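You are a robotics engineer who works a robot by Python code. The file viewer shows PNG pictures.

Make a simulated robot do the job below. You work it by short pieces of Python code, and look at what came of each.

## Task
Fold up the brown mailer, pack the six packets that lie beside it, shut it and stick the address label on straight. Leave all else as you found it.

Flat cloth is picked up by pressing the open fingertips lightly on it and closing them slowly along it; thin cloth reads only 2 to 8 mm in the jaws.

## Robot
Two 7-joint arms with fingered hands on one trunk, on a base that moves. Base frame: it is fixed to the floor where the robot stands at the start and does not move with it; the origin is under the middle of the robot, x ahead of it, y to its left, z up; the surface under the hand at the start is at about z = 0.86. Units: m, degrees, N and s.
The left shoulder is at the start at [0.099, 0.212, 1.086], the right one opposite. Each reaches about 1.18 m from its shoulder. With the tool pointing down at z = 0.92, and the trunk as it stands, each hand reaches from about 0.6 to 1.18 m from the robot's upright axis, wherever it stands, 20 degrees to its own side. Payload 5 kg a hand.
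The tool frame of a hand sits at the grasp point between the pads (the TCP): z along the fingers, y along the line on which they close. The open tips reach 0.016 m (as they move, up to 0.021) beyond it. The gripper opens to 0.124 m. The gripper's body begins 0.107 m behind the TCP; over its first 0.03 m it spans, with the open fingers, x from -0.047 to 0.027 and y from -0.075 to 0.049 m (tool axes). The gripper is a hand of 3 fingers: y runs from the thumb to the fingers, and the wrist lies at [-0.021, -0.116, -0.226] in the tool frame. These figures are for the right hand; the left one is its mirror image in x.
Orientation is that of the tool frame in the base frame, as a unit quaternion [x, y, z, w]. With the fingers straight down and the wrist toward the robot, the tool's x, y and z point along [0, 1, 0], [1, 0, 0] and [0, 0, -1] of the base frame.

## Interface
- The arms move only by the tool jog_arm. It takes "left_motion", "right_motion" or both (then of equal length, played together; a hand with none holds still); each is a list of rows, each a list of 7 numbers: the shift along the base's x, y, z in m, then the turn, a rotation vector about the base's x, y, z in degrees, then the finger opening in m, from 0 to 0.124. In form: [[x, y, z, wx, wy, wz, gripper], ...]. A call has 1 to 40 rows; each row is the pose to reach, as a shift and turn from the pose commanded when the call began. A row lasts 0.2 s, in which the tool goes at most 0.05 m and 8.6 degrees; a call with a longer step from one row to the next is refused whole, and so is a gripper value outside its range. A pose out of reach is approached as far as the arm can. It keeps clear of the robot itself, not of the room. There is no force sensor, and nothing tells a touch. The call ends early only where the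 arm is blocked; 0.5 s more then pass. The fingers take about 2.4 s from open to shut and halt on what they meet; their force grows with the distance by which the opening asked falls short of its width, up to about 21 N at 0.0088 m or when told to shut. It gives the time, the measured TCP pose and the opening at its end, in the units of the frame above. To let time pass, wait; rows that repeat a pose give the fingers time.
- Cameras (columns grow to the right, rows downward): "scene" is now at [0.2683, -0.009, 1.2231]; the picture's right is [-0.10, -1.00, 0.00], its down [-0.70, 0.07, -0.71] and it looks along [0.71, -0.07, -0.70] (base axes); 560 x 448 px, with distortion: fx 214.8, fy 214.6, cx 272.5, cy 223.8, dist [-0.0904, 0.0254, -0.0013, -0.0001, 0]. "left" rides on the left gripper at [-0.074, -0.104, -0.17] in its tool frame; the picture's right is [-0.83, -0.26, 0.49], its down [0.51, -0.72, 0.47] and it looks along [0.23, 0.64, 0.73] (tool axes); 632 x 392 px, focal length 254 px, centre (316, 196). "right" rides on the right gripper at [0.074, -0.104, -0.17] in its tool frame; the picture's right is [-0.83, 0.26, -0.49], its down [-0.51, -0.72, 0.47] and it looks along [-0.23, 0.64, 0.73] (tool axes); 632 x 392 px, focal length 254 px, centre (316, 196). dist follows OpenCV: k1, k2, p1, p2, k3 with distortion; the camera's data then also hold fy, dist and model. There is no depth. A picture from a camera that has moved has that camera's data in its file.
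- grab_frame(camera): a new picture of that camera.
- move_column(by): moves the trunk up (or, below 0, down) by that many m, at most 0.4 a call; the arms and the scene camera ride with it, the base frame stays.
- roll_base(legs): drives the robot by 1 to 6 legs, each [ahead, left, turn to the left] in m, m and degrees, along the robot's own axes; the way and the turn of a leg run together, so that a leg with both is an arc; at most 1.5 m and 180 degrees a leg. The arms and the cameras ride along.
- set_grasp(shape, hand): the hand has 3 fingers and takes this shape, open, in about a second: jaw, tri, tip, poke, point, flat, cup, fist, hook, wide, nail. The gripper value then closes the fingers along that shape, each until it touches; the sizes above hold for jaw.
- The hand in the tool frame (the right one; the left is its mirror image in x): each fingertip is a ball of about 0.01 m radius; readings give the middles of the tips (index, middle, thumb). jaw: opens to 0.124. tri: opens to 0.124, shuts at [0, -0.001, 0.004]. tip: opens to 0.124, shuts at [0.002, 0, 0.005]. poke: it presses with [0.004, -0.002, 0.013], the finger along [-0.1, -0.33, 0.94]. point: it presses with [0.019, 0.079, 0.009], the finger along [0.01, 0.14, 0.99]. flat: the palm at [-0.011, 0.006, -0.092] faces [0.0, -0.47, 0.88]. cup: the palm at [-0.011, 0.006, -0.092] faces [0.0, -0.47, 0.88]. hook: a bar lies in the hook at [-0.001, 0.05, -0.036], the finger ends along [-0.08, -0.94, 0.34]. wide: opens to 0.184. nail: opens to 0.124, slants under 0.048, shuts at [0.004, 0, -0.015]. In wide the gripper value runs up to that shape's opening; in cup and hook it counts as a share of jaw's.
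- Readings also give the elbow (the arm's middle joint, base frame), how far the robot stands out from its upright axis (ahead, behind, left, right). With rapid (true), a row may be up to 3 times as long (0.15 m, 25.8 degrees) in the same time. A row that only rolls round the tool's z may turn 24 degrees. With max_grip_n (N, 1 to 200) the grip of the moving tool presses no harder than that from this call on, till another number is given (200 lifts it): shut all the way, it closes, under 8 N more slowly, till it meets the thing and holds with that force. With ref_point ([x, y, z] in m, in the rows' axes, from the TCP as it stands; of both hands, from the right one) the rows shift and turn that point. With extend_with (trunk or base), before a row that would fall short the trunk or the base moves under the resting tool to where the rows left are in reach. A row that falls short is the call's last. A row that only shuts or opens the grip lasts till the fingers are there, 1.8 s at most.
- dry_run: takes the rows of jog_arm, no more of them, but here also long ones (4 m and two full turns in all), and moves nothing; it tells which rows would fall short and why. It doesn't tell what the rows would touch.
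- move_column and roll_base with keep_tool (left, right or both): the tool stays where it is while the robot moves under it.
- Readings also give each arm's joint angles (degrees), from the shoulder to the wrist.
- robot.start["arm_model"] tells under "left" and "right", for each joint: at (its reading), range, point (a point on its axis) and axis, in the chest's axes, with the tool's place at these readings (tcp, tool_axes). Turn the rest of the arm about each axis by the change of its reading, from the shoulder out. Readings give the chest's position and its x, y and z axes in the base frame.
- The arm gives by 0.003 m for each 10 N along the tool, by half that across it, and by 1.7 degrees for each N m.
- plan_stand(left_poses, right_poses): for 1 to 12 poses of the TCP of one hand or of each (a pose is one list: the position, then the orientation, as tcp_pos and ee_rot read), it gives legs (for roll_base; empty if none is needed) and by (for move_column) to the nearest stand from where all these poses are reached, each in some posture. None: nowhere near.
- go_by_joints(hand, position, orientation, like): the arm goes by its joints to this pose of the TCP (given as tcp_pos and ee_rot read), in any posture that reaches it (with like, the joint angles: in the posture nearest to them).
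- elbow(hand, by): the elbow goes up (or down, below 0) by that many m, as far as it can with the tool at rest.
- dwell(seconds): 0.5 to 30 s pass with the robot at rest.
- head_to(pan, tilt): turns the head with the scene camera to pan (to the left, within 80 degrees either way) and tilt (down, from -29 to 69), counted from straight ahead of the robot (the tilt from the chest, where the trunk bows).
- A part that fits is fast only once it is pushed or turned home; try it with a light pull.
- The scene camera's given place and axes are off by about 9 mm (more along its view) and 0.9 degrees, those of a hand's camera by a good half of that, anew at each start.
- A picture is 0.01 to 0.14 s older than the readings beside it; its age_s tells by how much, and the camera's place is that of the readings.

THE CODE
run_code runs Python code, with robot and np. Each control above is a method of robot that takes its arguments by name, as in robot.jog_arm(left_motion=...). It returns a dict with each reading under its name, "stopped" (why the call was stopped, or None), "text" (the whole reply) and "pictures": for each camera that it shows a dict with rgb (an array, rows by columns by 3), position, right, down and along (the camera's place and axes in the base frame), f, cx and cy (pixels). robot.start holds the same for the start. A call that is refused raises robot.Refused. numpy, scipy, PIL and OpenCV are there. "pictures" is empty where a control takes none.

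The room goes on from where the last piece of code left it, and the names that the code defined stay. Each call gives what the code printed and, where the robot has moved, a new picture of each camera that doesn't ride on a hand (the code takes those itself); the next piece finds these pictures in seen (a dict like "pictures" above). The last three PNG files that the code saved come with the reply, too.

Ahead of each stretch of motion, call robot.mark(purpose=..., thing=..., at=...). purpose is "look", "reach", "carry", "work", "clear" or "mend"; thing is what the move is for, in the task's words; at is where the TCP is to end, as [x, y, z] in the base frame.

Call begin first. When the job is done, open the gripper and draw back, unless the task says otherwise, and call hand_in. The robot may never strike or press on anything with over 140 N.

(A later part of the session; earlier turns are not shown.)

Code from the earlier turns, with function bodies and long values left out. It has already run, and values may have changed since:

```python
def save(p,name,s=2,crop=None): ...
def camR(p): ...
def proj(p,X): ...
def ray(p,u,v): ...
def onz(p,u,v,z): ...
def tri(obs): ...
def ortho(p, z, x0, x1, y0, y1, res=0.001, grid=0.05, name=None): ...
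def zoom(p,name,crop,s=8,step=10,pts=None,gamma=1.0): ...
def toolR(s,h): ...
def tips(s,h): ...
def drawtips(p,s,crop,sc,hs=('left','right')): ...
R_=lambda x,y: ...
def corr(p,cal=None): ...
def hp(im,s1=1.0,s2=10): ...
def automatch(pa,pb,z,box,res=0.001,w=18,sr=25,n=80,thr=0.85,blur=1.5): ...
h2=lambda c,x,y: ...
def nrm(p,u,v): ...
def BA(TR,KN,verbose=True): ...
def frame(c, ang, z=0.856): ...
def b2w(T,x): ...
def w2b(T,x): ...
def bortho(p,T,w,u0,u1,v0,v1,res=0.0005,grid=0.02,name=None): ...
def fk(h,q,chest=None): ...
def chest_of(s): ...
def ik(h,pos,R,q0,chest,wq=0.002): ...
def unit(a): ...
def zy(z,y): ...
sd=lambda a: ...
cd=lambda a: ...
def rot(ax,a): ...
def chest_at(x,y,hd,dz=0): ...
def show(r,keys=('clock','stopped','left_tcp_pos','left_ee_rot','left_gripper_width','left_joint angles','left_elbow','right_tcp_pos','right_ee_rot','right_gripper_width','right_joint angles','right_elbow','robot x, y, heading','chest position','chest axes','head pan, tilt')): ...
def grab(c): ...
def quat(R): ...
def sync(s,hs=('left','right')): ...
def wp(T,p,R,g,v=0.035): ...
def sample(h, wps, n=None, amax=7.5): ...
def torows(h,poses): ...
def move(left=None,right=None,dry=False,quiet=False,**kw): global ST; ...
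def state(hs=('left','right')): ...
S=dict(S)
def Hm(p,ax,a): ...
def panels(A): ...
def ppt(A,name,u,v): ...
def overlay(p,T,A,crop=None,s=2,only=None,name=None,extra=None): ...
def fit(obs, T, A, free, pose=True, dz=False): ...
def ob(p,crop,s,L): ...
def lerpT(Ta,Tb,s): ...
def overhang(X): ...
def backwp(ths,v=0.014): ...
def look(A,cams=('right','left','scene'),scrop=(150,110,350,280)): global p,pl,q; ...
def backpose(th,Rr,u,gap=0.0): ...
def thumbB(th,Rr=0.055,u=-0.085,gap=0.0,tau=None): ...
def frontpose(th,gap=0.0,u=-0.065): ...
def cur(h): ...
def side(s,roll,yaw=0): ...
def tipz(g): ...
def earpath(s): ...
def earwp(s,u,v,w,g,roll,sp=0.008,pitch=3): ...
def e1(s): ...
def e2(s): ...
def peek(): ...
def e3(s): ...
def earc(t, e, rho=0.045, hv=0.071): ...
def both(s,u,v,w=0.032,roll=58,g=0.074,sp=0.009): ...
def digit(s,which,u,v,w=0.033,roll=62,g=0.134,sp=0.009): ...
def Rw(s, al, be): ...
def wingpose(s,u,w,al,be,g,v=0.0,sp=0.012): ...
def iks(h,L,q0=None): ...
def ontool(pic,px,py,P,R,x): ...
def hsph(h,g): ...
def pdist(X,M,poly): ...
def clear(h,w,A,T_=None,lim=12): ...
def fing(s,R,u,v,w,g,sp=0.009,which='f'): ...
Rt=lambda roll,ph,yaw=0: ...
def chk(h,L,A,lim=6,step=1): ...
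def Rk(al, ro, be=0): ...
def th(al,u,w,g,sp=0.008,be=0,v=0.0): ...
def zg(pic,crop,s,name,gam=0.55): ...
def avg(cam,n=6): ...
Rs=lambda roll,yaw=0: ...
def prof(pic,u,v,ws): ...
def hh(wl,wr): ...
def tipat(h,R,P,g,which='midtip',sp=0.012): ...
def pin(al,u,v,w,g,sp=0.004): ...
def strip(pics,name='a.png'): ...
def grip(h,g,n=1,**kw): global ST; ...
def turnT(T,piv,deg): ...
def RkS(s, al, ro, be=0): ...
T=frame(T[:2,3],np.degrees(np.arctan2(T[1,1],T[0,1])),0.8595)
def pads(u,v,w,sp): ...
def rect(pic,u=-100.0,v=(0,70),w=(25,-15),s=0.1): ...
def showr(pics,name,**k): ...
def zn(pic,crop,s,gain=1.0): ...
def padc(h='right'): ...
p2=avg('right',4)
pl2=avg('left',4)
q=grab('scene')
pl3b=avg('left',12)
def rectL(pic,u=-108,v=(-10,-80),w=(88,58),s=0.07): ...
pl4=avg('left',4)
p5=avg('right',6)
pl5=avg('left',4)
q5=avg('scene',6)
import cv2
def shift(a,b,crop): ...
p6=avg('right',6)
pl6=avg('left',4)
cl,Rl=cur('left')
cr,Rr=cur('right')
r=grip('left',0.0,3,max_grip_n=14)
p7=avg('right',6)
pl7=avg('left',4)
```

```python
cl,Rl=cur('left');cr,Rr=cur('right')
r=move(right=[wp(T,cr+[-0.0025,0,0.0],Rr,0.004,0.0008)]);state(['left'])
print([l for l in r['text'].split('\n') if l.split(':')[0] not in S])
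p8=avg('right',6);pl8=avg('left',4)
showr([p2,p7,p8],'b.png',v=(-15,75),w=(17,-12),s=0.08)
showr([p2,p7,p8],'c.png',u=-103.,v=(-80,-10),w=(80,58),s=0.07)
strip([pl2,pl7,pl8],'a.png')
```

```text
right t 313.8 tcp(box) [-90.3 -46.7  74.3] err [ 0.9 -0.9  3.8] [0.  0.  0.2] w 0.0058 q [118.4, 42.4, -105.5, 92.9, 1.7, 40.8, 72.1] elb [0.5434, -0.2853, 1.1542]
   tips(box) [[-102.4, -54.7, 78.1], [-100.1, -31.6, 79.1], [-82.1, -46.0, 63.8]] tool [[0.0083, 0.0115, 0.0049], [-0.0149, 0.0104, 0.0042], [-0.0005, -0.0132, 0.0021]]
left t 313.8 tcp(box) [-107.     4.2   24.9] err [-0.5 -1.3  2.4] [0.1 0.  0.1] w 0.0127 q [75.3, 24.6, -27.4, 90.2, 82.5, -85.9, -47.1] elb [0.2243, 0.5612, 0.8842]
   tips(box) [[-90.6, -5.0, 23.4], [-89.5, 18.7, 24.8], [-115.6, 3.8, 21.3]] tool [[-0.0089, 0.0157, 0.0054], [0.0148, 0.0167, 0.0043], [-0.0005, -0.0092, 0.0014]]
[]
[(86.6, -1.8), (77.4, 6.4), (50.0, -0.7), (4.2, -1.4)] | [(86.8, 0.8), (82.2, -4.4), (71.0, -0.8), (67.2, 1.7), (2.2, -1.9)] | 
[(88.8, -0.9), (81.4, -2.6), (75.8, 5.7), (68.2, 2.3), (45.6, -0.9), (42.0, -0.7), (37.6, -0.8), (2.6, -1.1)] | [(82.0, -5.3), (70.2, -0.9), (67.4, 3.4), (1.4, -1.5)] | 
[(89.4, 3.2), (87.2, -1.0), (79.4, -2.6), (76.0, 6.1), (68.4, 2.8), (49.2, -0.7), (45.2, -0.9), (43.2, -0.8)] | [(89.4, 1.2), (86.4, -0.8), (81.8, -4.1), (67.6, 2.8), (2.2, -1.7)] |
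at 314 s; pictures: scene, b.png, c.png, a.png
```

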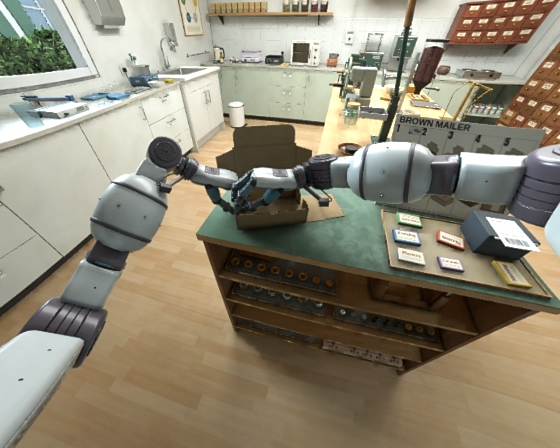

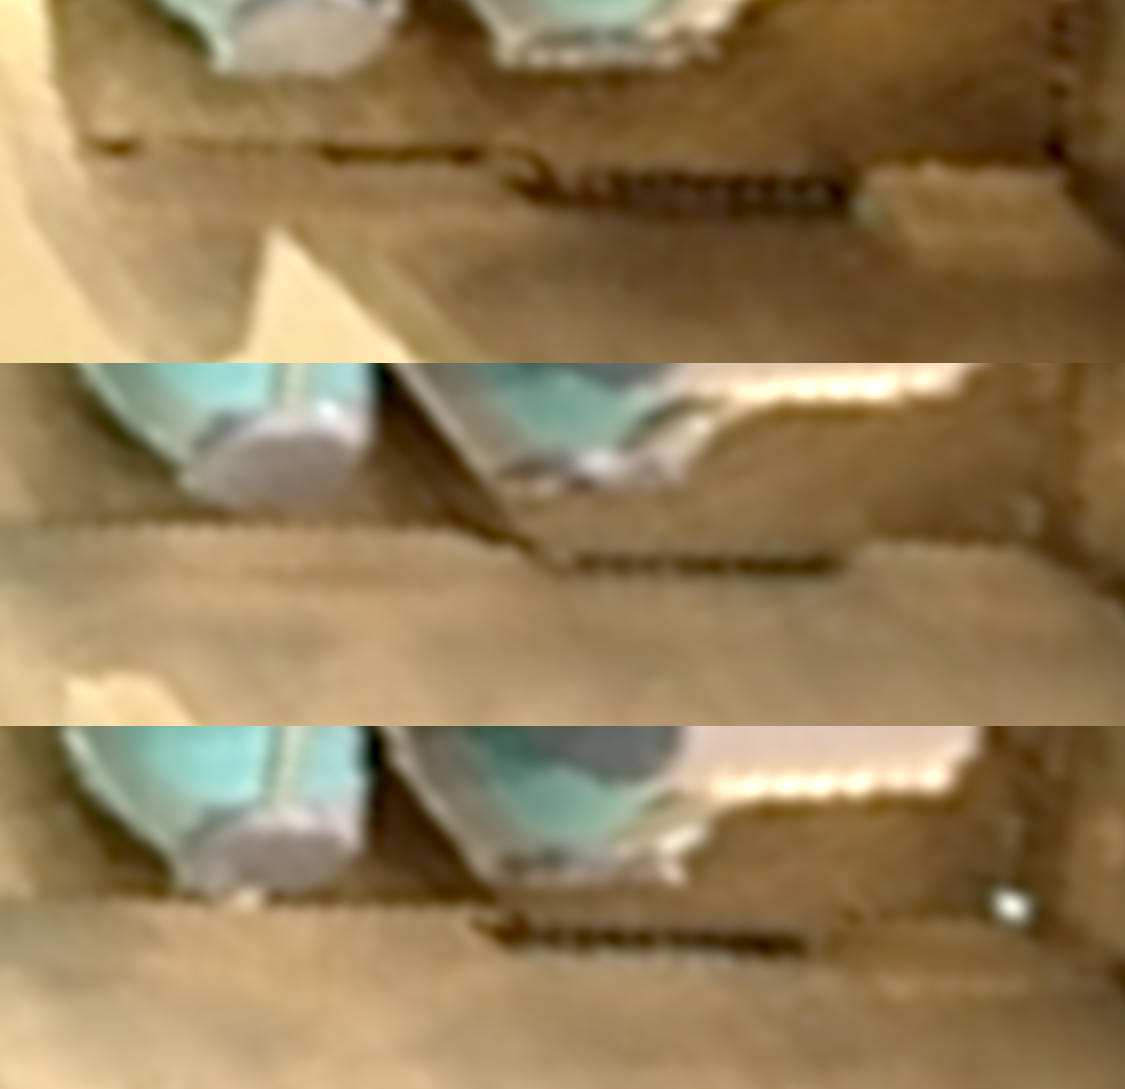

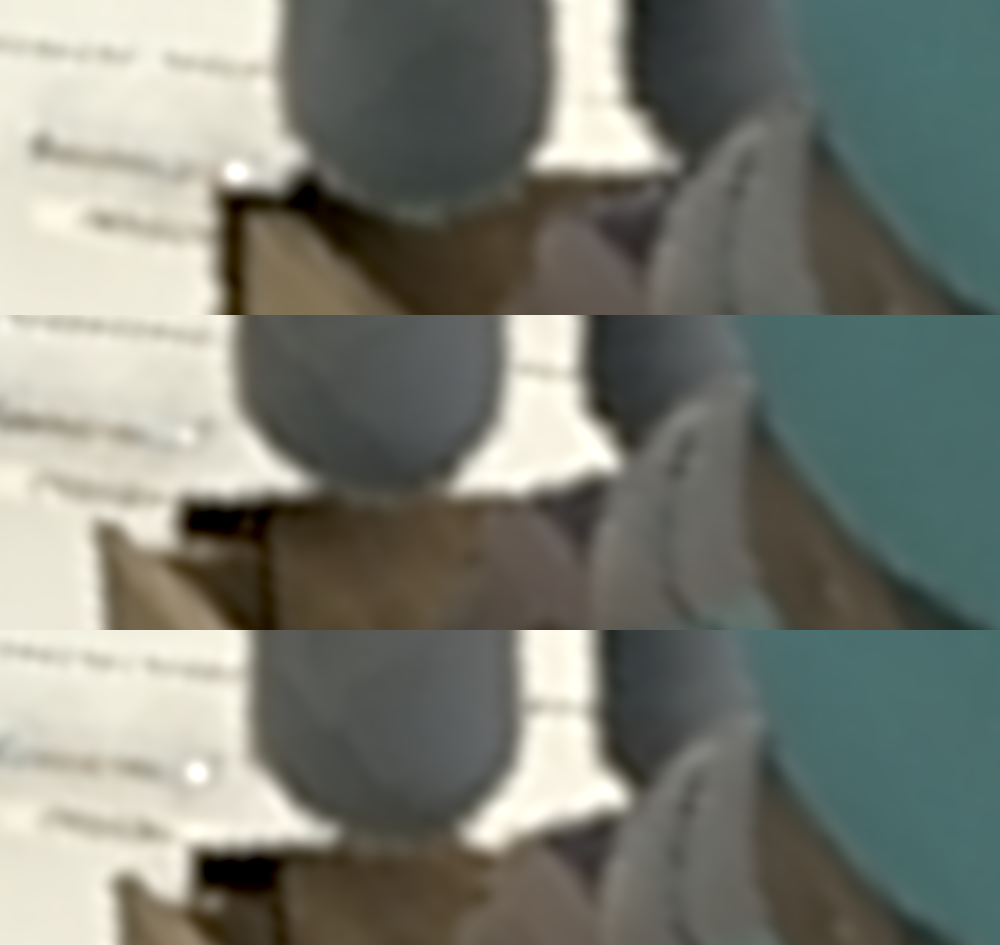

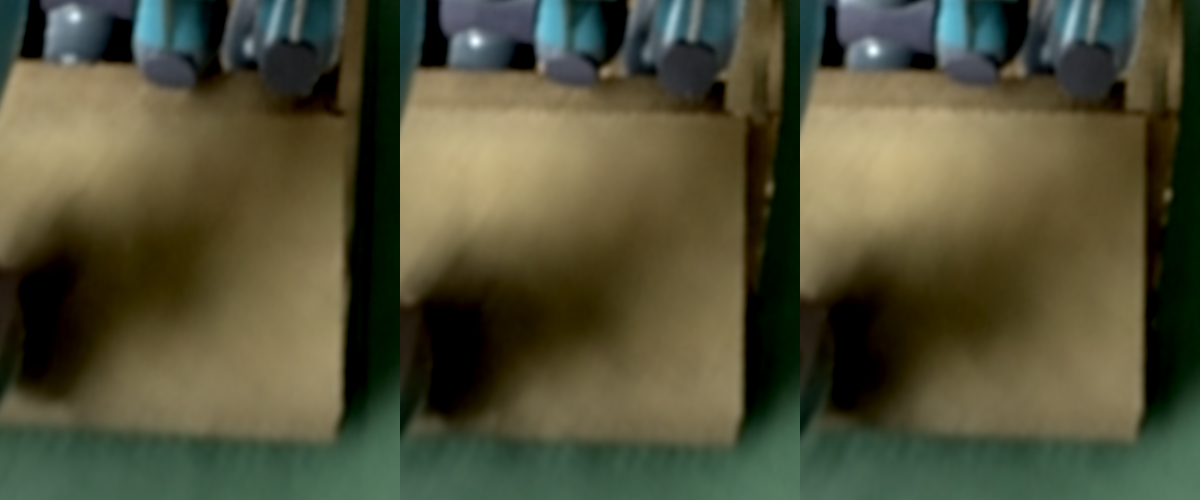

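```python
cl,Rl=cur('left');cr,Rr=cur('right')
r=move(right=[wp(T,cr+[0.001,0,-0.007],Rr,0.004,0.0015)],left=[wp(T,cl+[0,0,-0.004],Rl,0.0,0.001)])
print([l for l in r['text'].split('\n') if l.split(':')[0] not in S])
p9=avg('right',6);pl9=avg('left',4)
showr([p7,p8,p9],'b.png',v=(-15,75),w=(17,-12),s=0.08)
showr([p7,p8,p9],'c.png',u=-103.,v=(-80,-10),w=(80,58),s=0.07)
strip([pl7,pl8,pl9],'a.png')
```

```text
left t 315.3 tcp(box) [-109.3    4.8   24.8] err [-2.8 -0.7  6.3] [0.3 0.1 0.1] w 0.0121 q [75.2, 24.6, -27.4, 90.1, 82.4, -85.7, -47.3] elb [0.2215, 0.5603, 0.8876]
   tips(box) [[-92.7, -4.8, 23.7], [-93.4, 20.5, 23.5], [-117.9, 4.4, 21.2]] tool [[-0.0094, 0.016, 0.005], [0.0159, 0.0149, 0.0051], [-0.0005, -0.0092, 0.0014]]
right t 315.3 tcp(box) [-88.1 -47.3  71.8] err [ 2.1 -1.6  8.3] [ 0.3  0.3 -0.1] w 0.0059 q [117.8, 42.5, -105.1, 92.8, 1.8, 41.0, 71.5] elb [0.5412, -0.2834, 1.1485]
   tips(box) [[-101.4, -54.7, 76.4], [-99.3, -31.1, 77.4], [-79.9, -46.6, 61.3]] tool [[0.0078, 0.0129, 0.0052], [-0.0159, 0.012, 0.0048], [-0.0005, -0.0132, 0.0021]]
[]
[(88.8, -0.9), (81.4, -2.6), (75.8, 5.7), (68.2, 2.3), (45.6, -0.9), (42.0, -0.7), (37.6, -0.8), (2.6, -1.1)] | [(82.0, -5.3), (70.2, -0.9), (67.4, 3.4), (1.4, -1.5)] | 
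[(89.4, 3.2), (87.2, -1.0), (79.4, -2.6), (76.0, 6.1), (68.4, 2.8), (49.2, -0.7), (45.2, -0.9), (43.2, -0.8)] | [(89.4, 1.2), (86.4, -0.8), (81.8, -4.1), (67.6, 2.8), (2.2, -1.7)] | 
[(87.4, -1.2), (80.0, -2.4), (77.0, 5.4), (73.4, 0.8), (69.4, 3.1), (47.2, -0.8), (43.6, -0.8), (39.6, -0.7)] | [(86.8, -0.9), (82.0, -3.5), (70.6, -2.0), (68.6, 3.2), (3.6, -1.9)] |
at 315 s; pictures: scene, b.png, c.png, a.png
```

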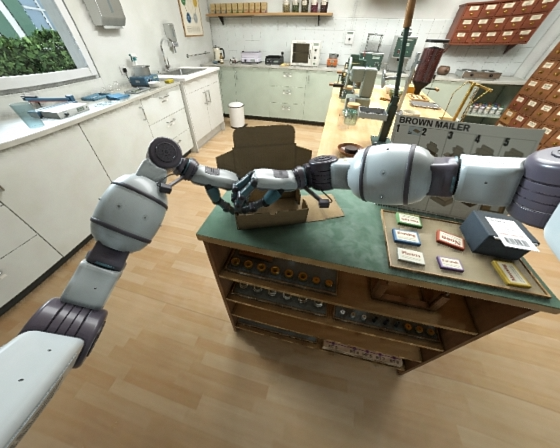

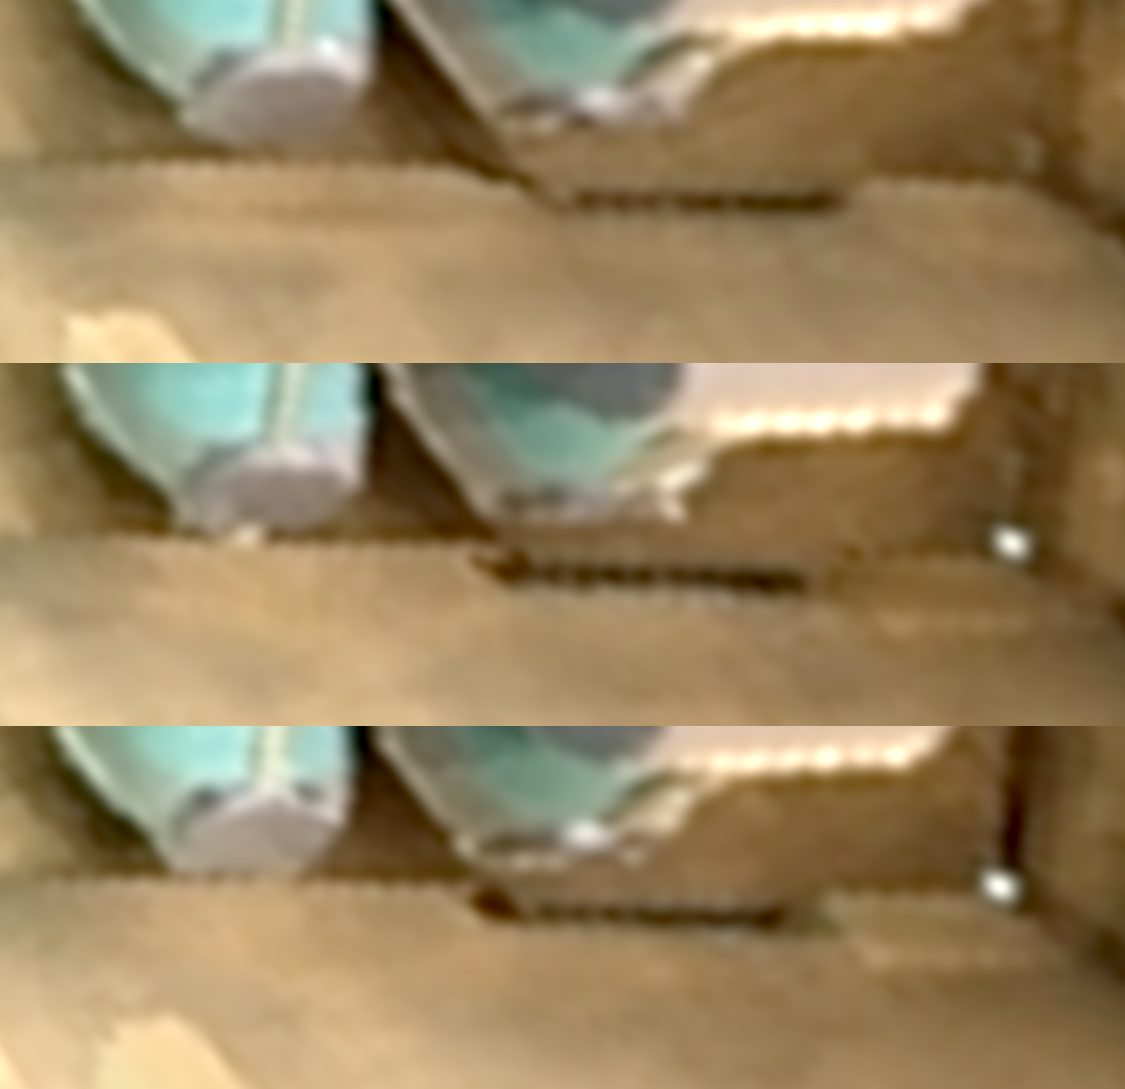

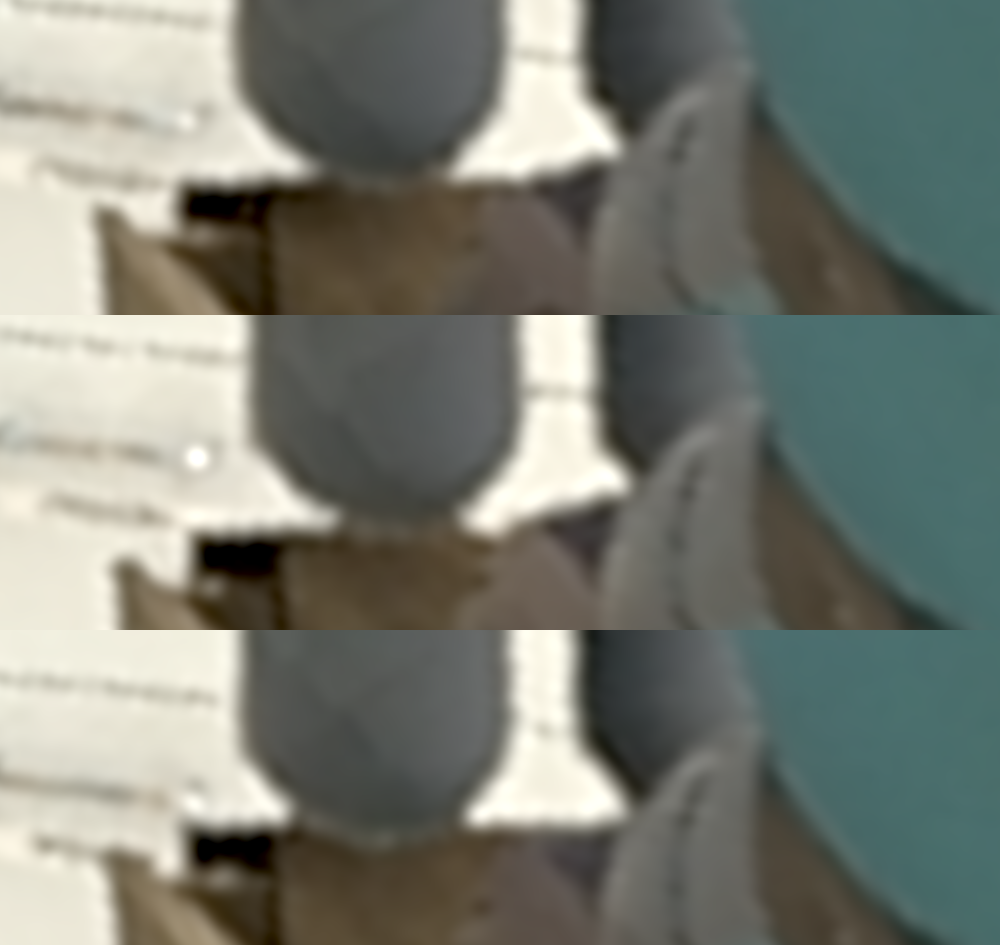

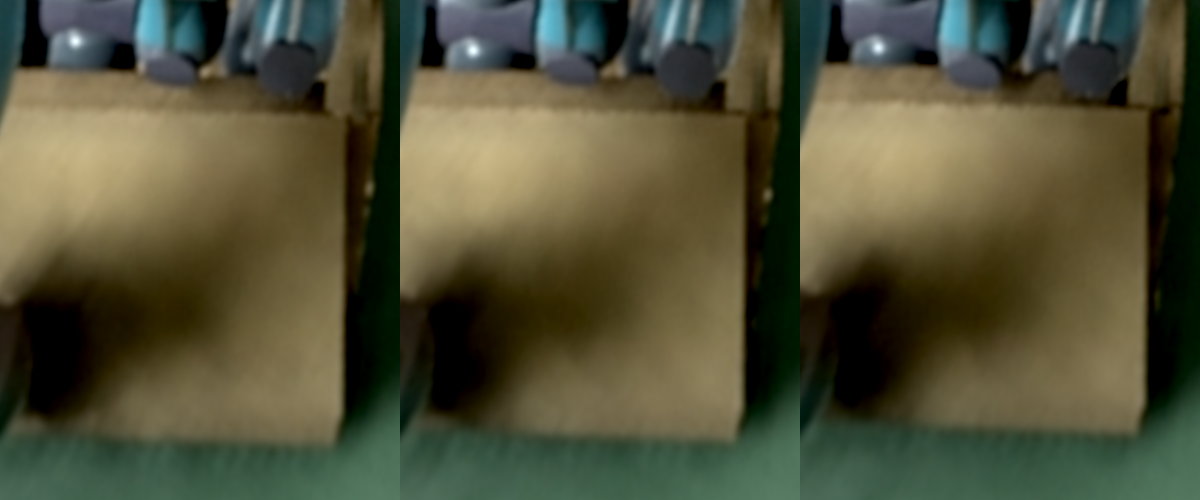

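```python
r=grip('left',0.0,6,max_grip_n=4);state(['right'])
print([l for l in r['text'].split('\n') if l.split(':')[0] not in S])
p10=avg('right',6);pl10=avg('left',4)
showr([p8,p9,p10],'b.png',v=(-15,75),w=(17,-12),s=0.08)
showr([p8,p9,p10],'c.png',u=-103.,v=(-80,-10),w=(80,58),s=0.07)
strip([pl8,pl9,pl10],'a.png')
```

```text
left t 317.0 tcp(box) [-105.6    4.8   20.5] err [ 0.9 -0.7  2. ] [ 0.1 -0.1  0.1] w 0.0091 q [75.1, 24.5, -27.5, 90.0, 82.3, -85.7, -47.4] elb [0.2228, 0.5613, 0.886]
   tips(box) [[-88.4, -3.5, 20.1], [-89.7, 20.5, 19.2], [-116.0, 5.4, 15.0]] tool [[-0.008, 0.0167, 0.0046], [0.0159, 0.0149, 0.0051], [0.0004, -0.0114, 0.0028]]
right t 317.0 tcp(box) [-90.8 -46.9  71.9] err [-0.7 -1.1  8.4] [0.2 0.5 0.1] w 0.0064 q [117.8, 42.5, -105.1, 92.8, 1.8, 41.0, 71.5] elb [0.5412, -0.2834, 1.1485]
   tips(box) [[-103.1, -55.0, 75.9], [-102.3, -30.3, 77.5], [-82.7, -46.2, 61.3]] tool [[0.0085, 0.0117, 0.0049], [-0.0163, 0.0121, 0.005], [-0.0005, -0.0132, 0.0021]]
[]
[(89.4, 3.2), (87.2, -1.0), (79.4, -2.6), (76.0, 6.1), (68.4, 2.8), (49.2, -0.7), (45.2, -0.9), (43.2, -0.8)] | [(89.4, 1.2), (86.4, -0.8), (81.8, -4.1), (67.6, 2.8), (2.2, -1.7)] | 
[(87.4, -1.2), (80.0, -2.4), (77.0, 5.4), (73.4, 0.8), (69.4, 3.1), (47.2, -0.8), (43.6, -0.8), (39.6, -0.7)] | [(86.8, -0.9), (82.0, -3.5), (70.6, -2.0), (68.6, 3.2), (3.6, -1.9)] | 
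[(86.2, 3.3), (76.2, 4.3), (73.0, 0.7), (69.0, 3.6), (45.6, -0.8), (40.8, -0.8), (39.0, -0.8), (37.2, -0.7), (35.4, -0.8)] | [(81.2, -3.4), (68.4, 4.8), (3.8, -1.6)] |
at 317 s; pictures: scene, b.png, c.png, a.png
```

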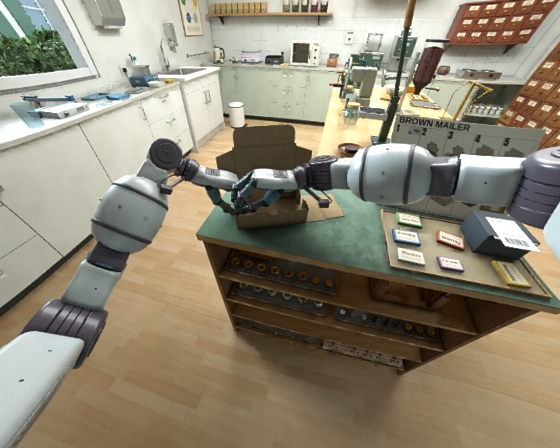

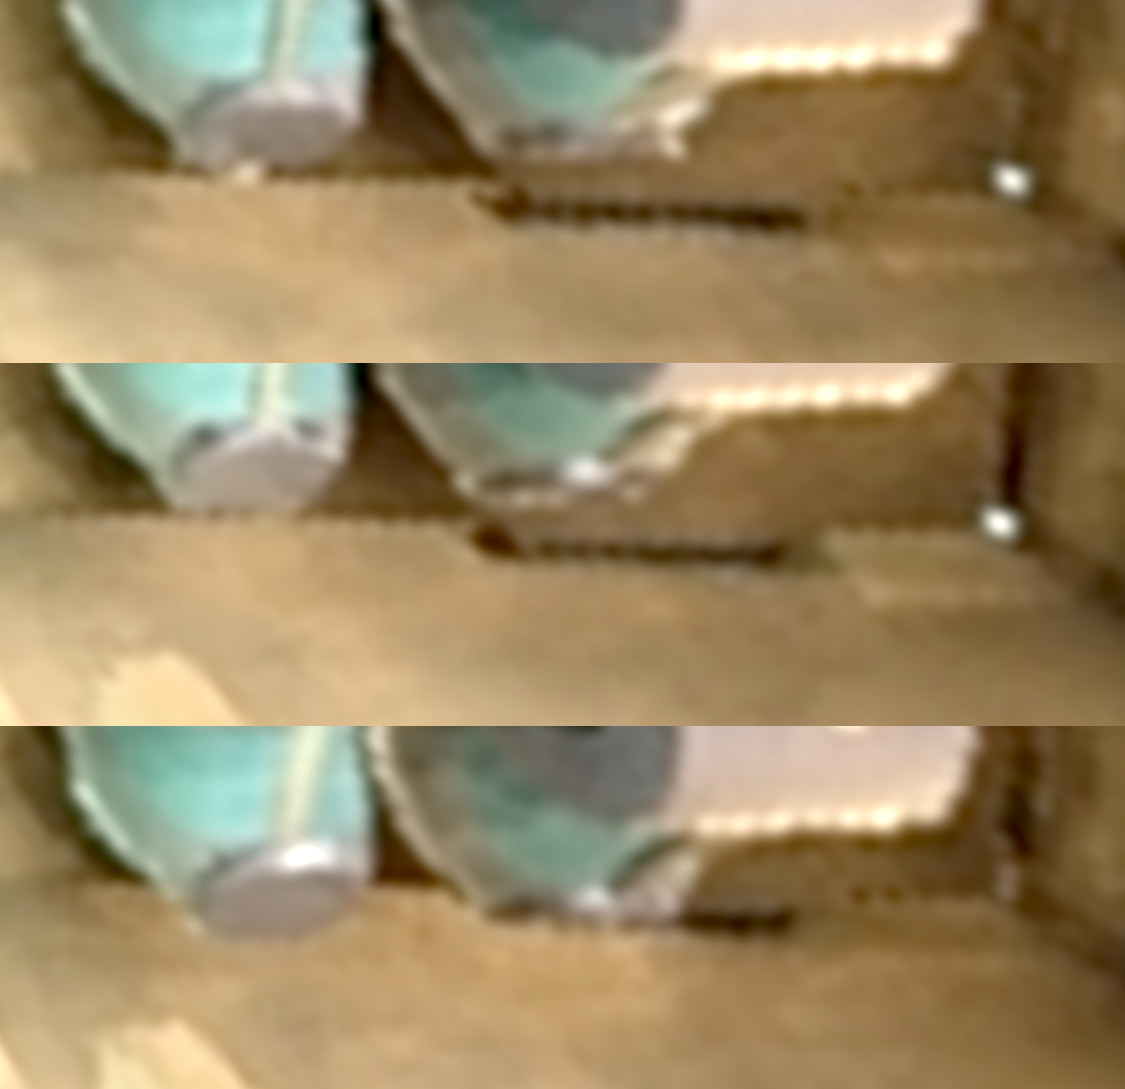

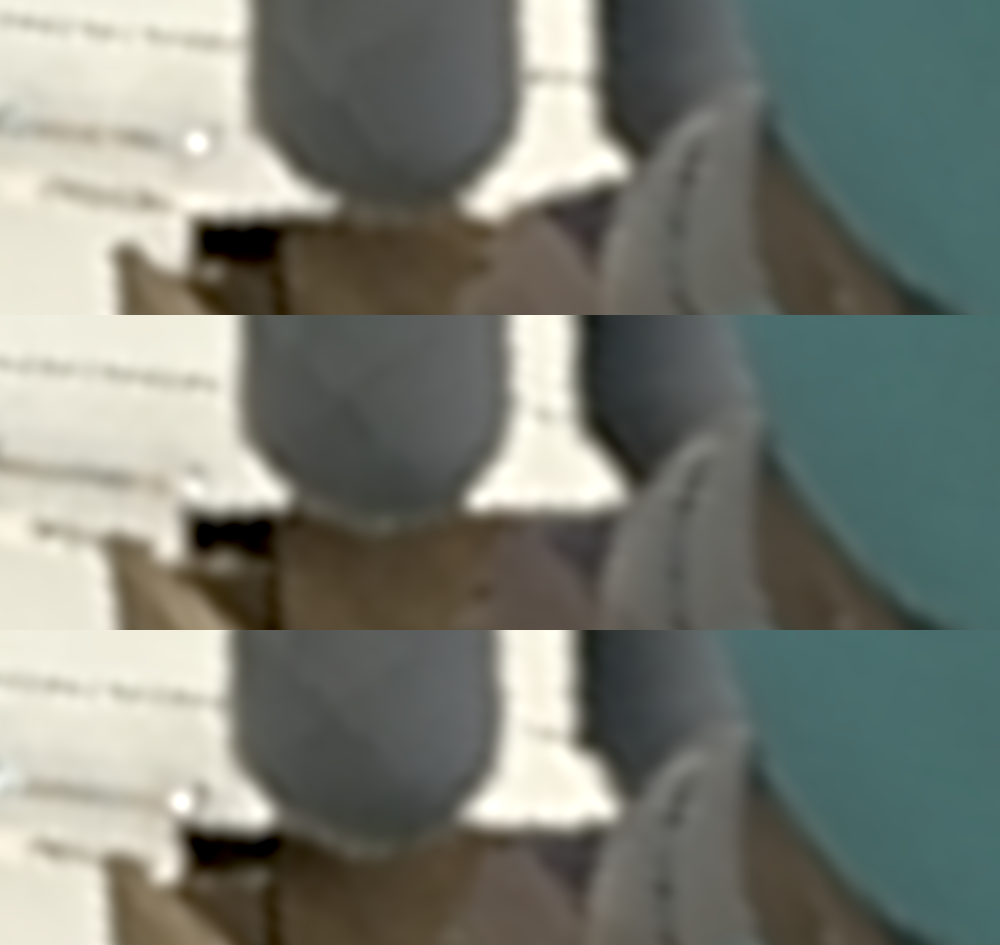

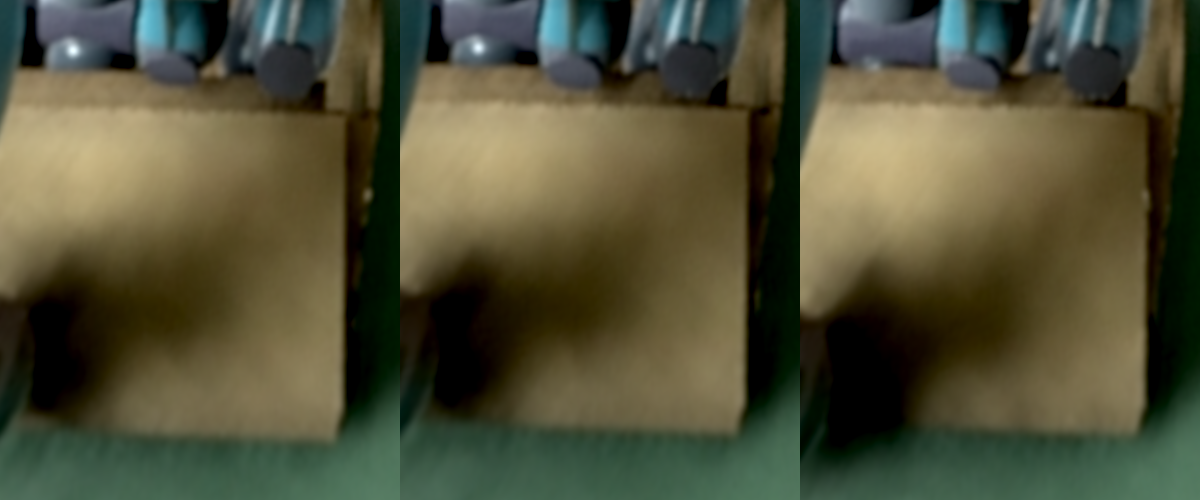

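```python
cr,Rr=cur('right')
w_=wp(T,cr+[0.001,0,-0.0045],Rr,0.004,0.001)
r=move(right=[w_]);state(['left'])
print([l for l in r['text'].split('\n') if l.split(':')[0] not in S])
p11=avg('right',6);pl11=avg('left',4)
showr([p9,p10,p11],'b.png',v=(-15,75),w=(17,-12),s=0.08)
showr([p9,p10,p11],'c.png',u=-103.,v=(-80,-10),w=(80,58),s=0.07)
strip([pl9,pl10,pl11],'a.png')
```

```text
right t 318.5 tcp(box) [-88.  -48.6  70.6] err [ 1.2 -2.8 11.6] [0.4 0.8 0.2] w 0.0062 q [117.4, 42.6, -104.8, 92.6, 1.9, 41.4, 71.1] elb [0.5418, -0.2873, 1.1467]
   tips(box) [[-99.6, -57.0, 74.1], [-99.9, -32.8, 77.2], [-79.9, -47.8, 60.0]] tool [[0.0087, 0.0109, 0.0049], [-0.0156, 0.013, 0.0046], [-0.0005, -0.0132, 0.0021]]
left t 318.5 tcp(box) [-105.4    4.5   20.4] err [ 1.1 -1.   1.9] [0.  0.2 0.1] w 0.0094 q [75.1, 24.5, -27.6, 90.0, 82.2, -85.7, -47.4] elb [0.2228, 0.5613, 0.886]
   tips(box) [[-89.6, -3.5, 19.4], [-89.5, 20.2, 19.0], [-115.8, 5.1, 15.0]] tool [[-0.0078, 0.0152, 0.0048], [0.0159, 0.0149, 0.0051], [0.0004, -0.0114, 0.0028]]
[]
[(87.4, -1.2), (80.0, -2.4), (77.0, 5.4), (73.4, 0.8), (69.4, 3.1), (47.2, -0.8), (43.6, -0.8), (39.6, -0.7)] | [(86.8, -0.9), (82.0, -3.5), (70.6, -2.0), (68.6, 3.2), (3.6, -1.9)] | 
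[(86.2, 3.3), (76.2, 4.3), (73.0, 0.7), (69.0, 3.6), (45.6, -0.8), (40.8, -0.8), (39.0, -0.8), (37.2, -0.7), (35.4, -0.8)] | [(81.2, -3.4), (68.4, 4.8), (3.8, -1.6)] | 
[(85.4, 3.1), (83.0, -0.7), (77.2, -2.5), (75.4, 4.7), (68.4, 3.9), (45.8, -0.7), (38.0, -0.9), (35.8, -0.8), (34.0, -0.8)] | [(80.2, -2.6), (69.8, -1.5), (67.6, 3.2), (3.0, -1.9)] |
at 319 s; pictures: scene, b.png, c.png, a.png
```

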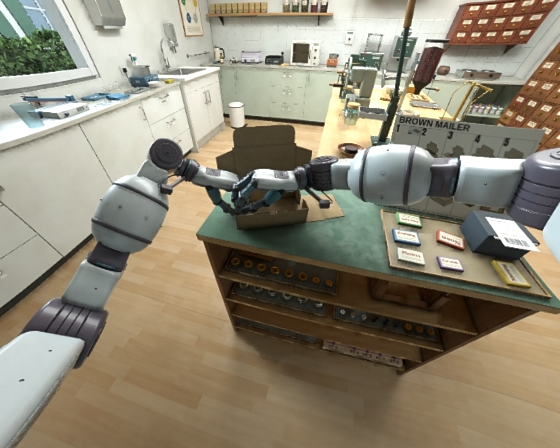

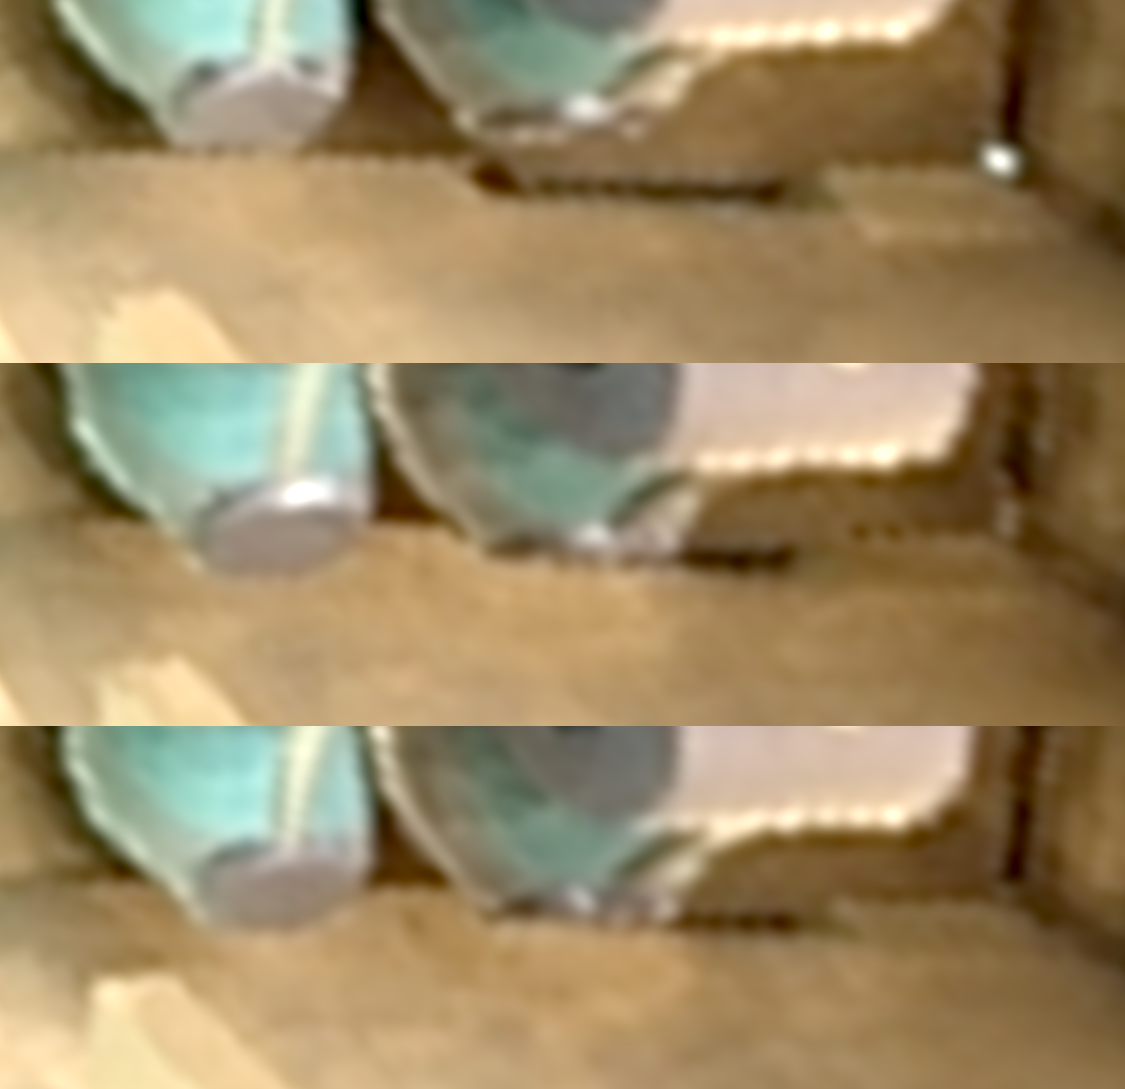

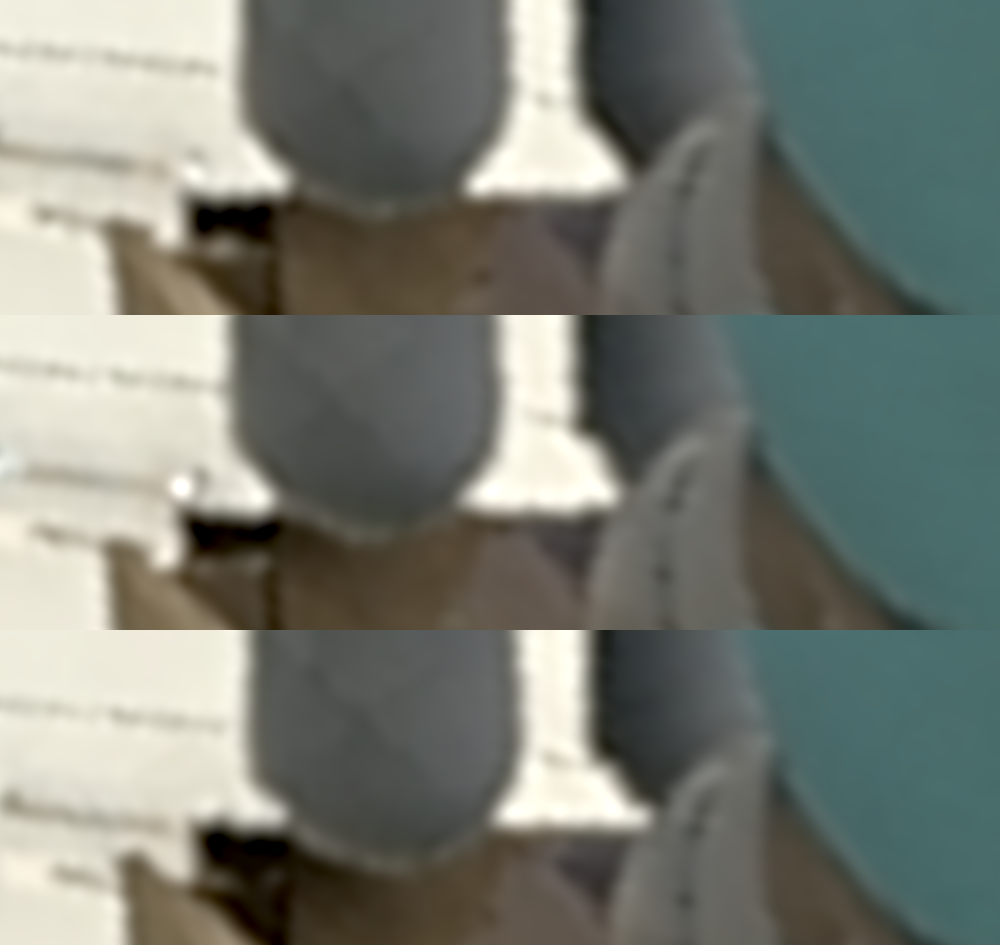

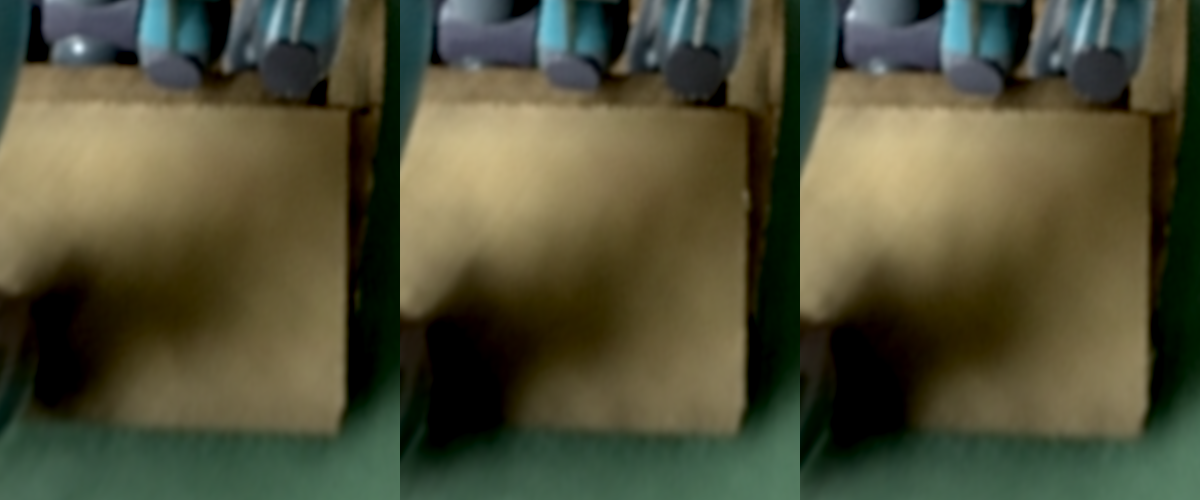

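```python
r=grip('left',0.020,5,max_grip_n=4);state(['right'])
print([l for l in r['text'].split('\n') if l.split(':')[0] not in S])
p12=avg('right',6);pl12=avg('left',4)
showr([p10,p11,p12],'b.png',v=(-15,75),w=(17,-12),s=0.08)
showr([p10,p11,p12],'c.png',u=-103.,v=(-80,-10),w=(80,58),s=0.07)
strip([pl10,pl11,pl12],'a.png')
```

```text
left t 320.9 tcp(box) [-105.3    4.6   20. ] err [ 1.2 -0.9  1.5] [ 0.1  0.  -0. ] w 0.02 q [75.0, 24.5, -27.5, 89.9, 82.3, -85.7, -47.5] elb [0.221, 0.5617, 0.8828]
   tips(box) [[-83.9, -3.5, 19.8], [-83.4, 20.3, 20.0], [-121.0, 4.9, 13.1]] tool [[-0.0077, 0.0208, 0.0054], [0.0161, 0.021, 0.0053], [0.0001, -0.0169, 0.0029]]
right t 320.9 tcp(box) [-88.6 -48.6  70.6] err [ 0.6 -2.9 11.6] [0.4 0.8 0.3] w 0.0063 q [117.4, 42.5, -104.8, 92.6, 1.9, 41.4, 71.1] elb [0.5439, -0.2863, 1.1429]
   tips(box) [[-100.2, -57.1, 74.1], [-99.6, -31.5, 76.1], [-80.5, -47.9, 60.0]] tool [[0.0087, 0.0109, 0.0049], [-0.0169, 0.0116, 0.0049], [-0.0005, -0.0132, 0.0021]]
[]
[(86.2, 3.3), (76.2, 4.3), (73.0, 0.7), (69.0, 3.6), (45.6, -0.8), (40.8, -0.8), (39.0, -0.8), (37.2, -0.7), (35.4, -0.8)] | [(81.2, -3.4), (68.4, 4.8), (3.8, -1.6)] | 
[(85.4, 3.1), (83.0, -0.7), (77.2, -2.5), (75.4, 4.7), (68.4, 3.9), (45.8, -0.7), (38.0, -0.9), (35.8, -0.8), (34.0, -0.8)] | [(80.2, -2.6), (69.8, -1.5), (67.6, 3.2), (3.0, -1.9)] | 
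[(88.0, 2.3), (79.2, -2.4), (76.0, 4.7), (69.2, 4.3), (37.6, -0.8), (35.4, -0.8), (33.6, -0.7), (31.6, -0.7), (28.4, -0.7), (26.4, -0.7), (-3.2, 0.7)] | [(89.0, 1.4), (80.8, -4.8), (70.0, -0.8), (67.8, 3.8), (3.0, -1.6)] |
at 321 s; pictures: scene, b.png, c.png, a.png
```

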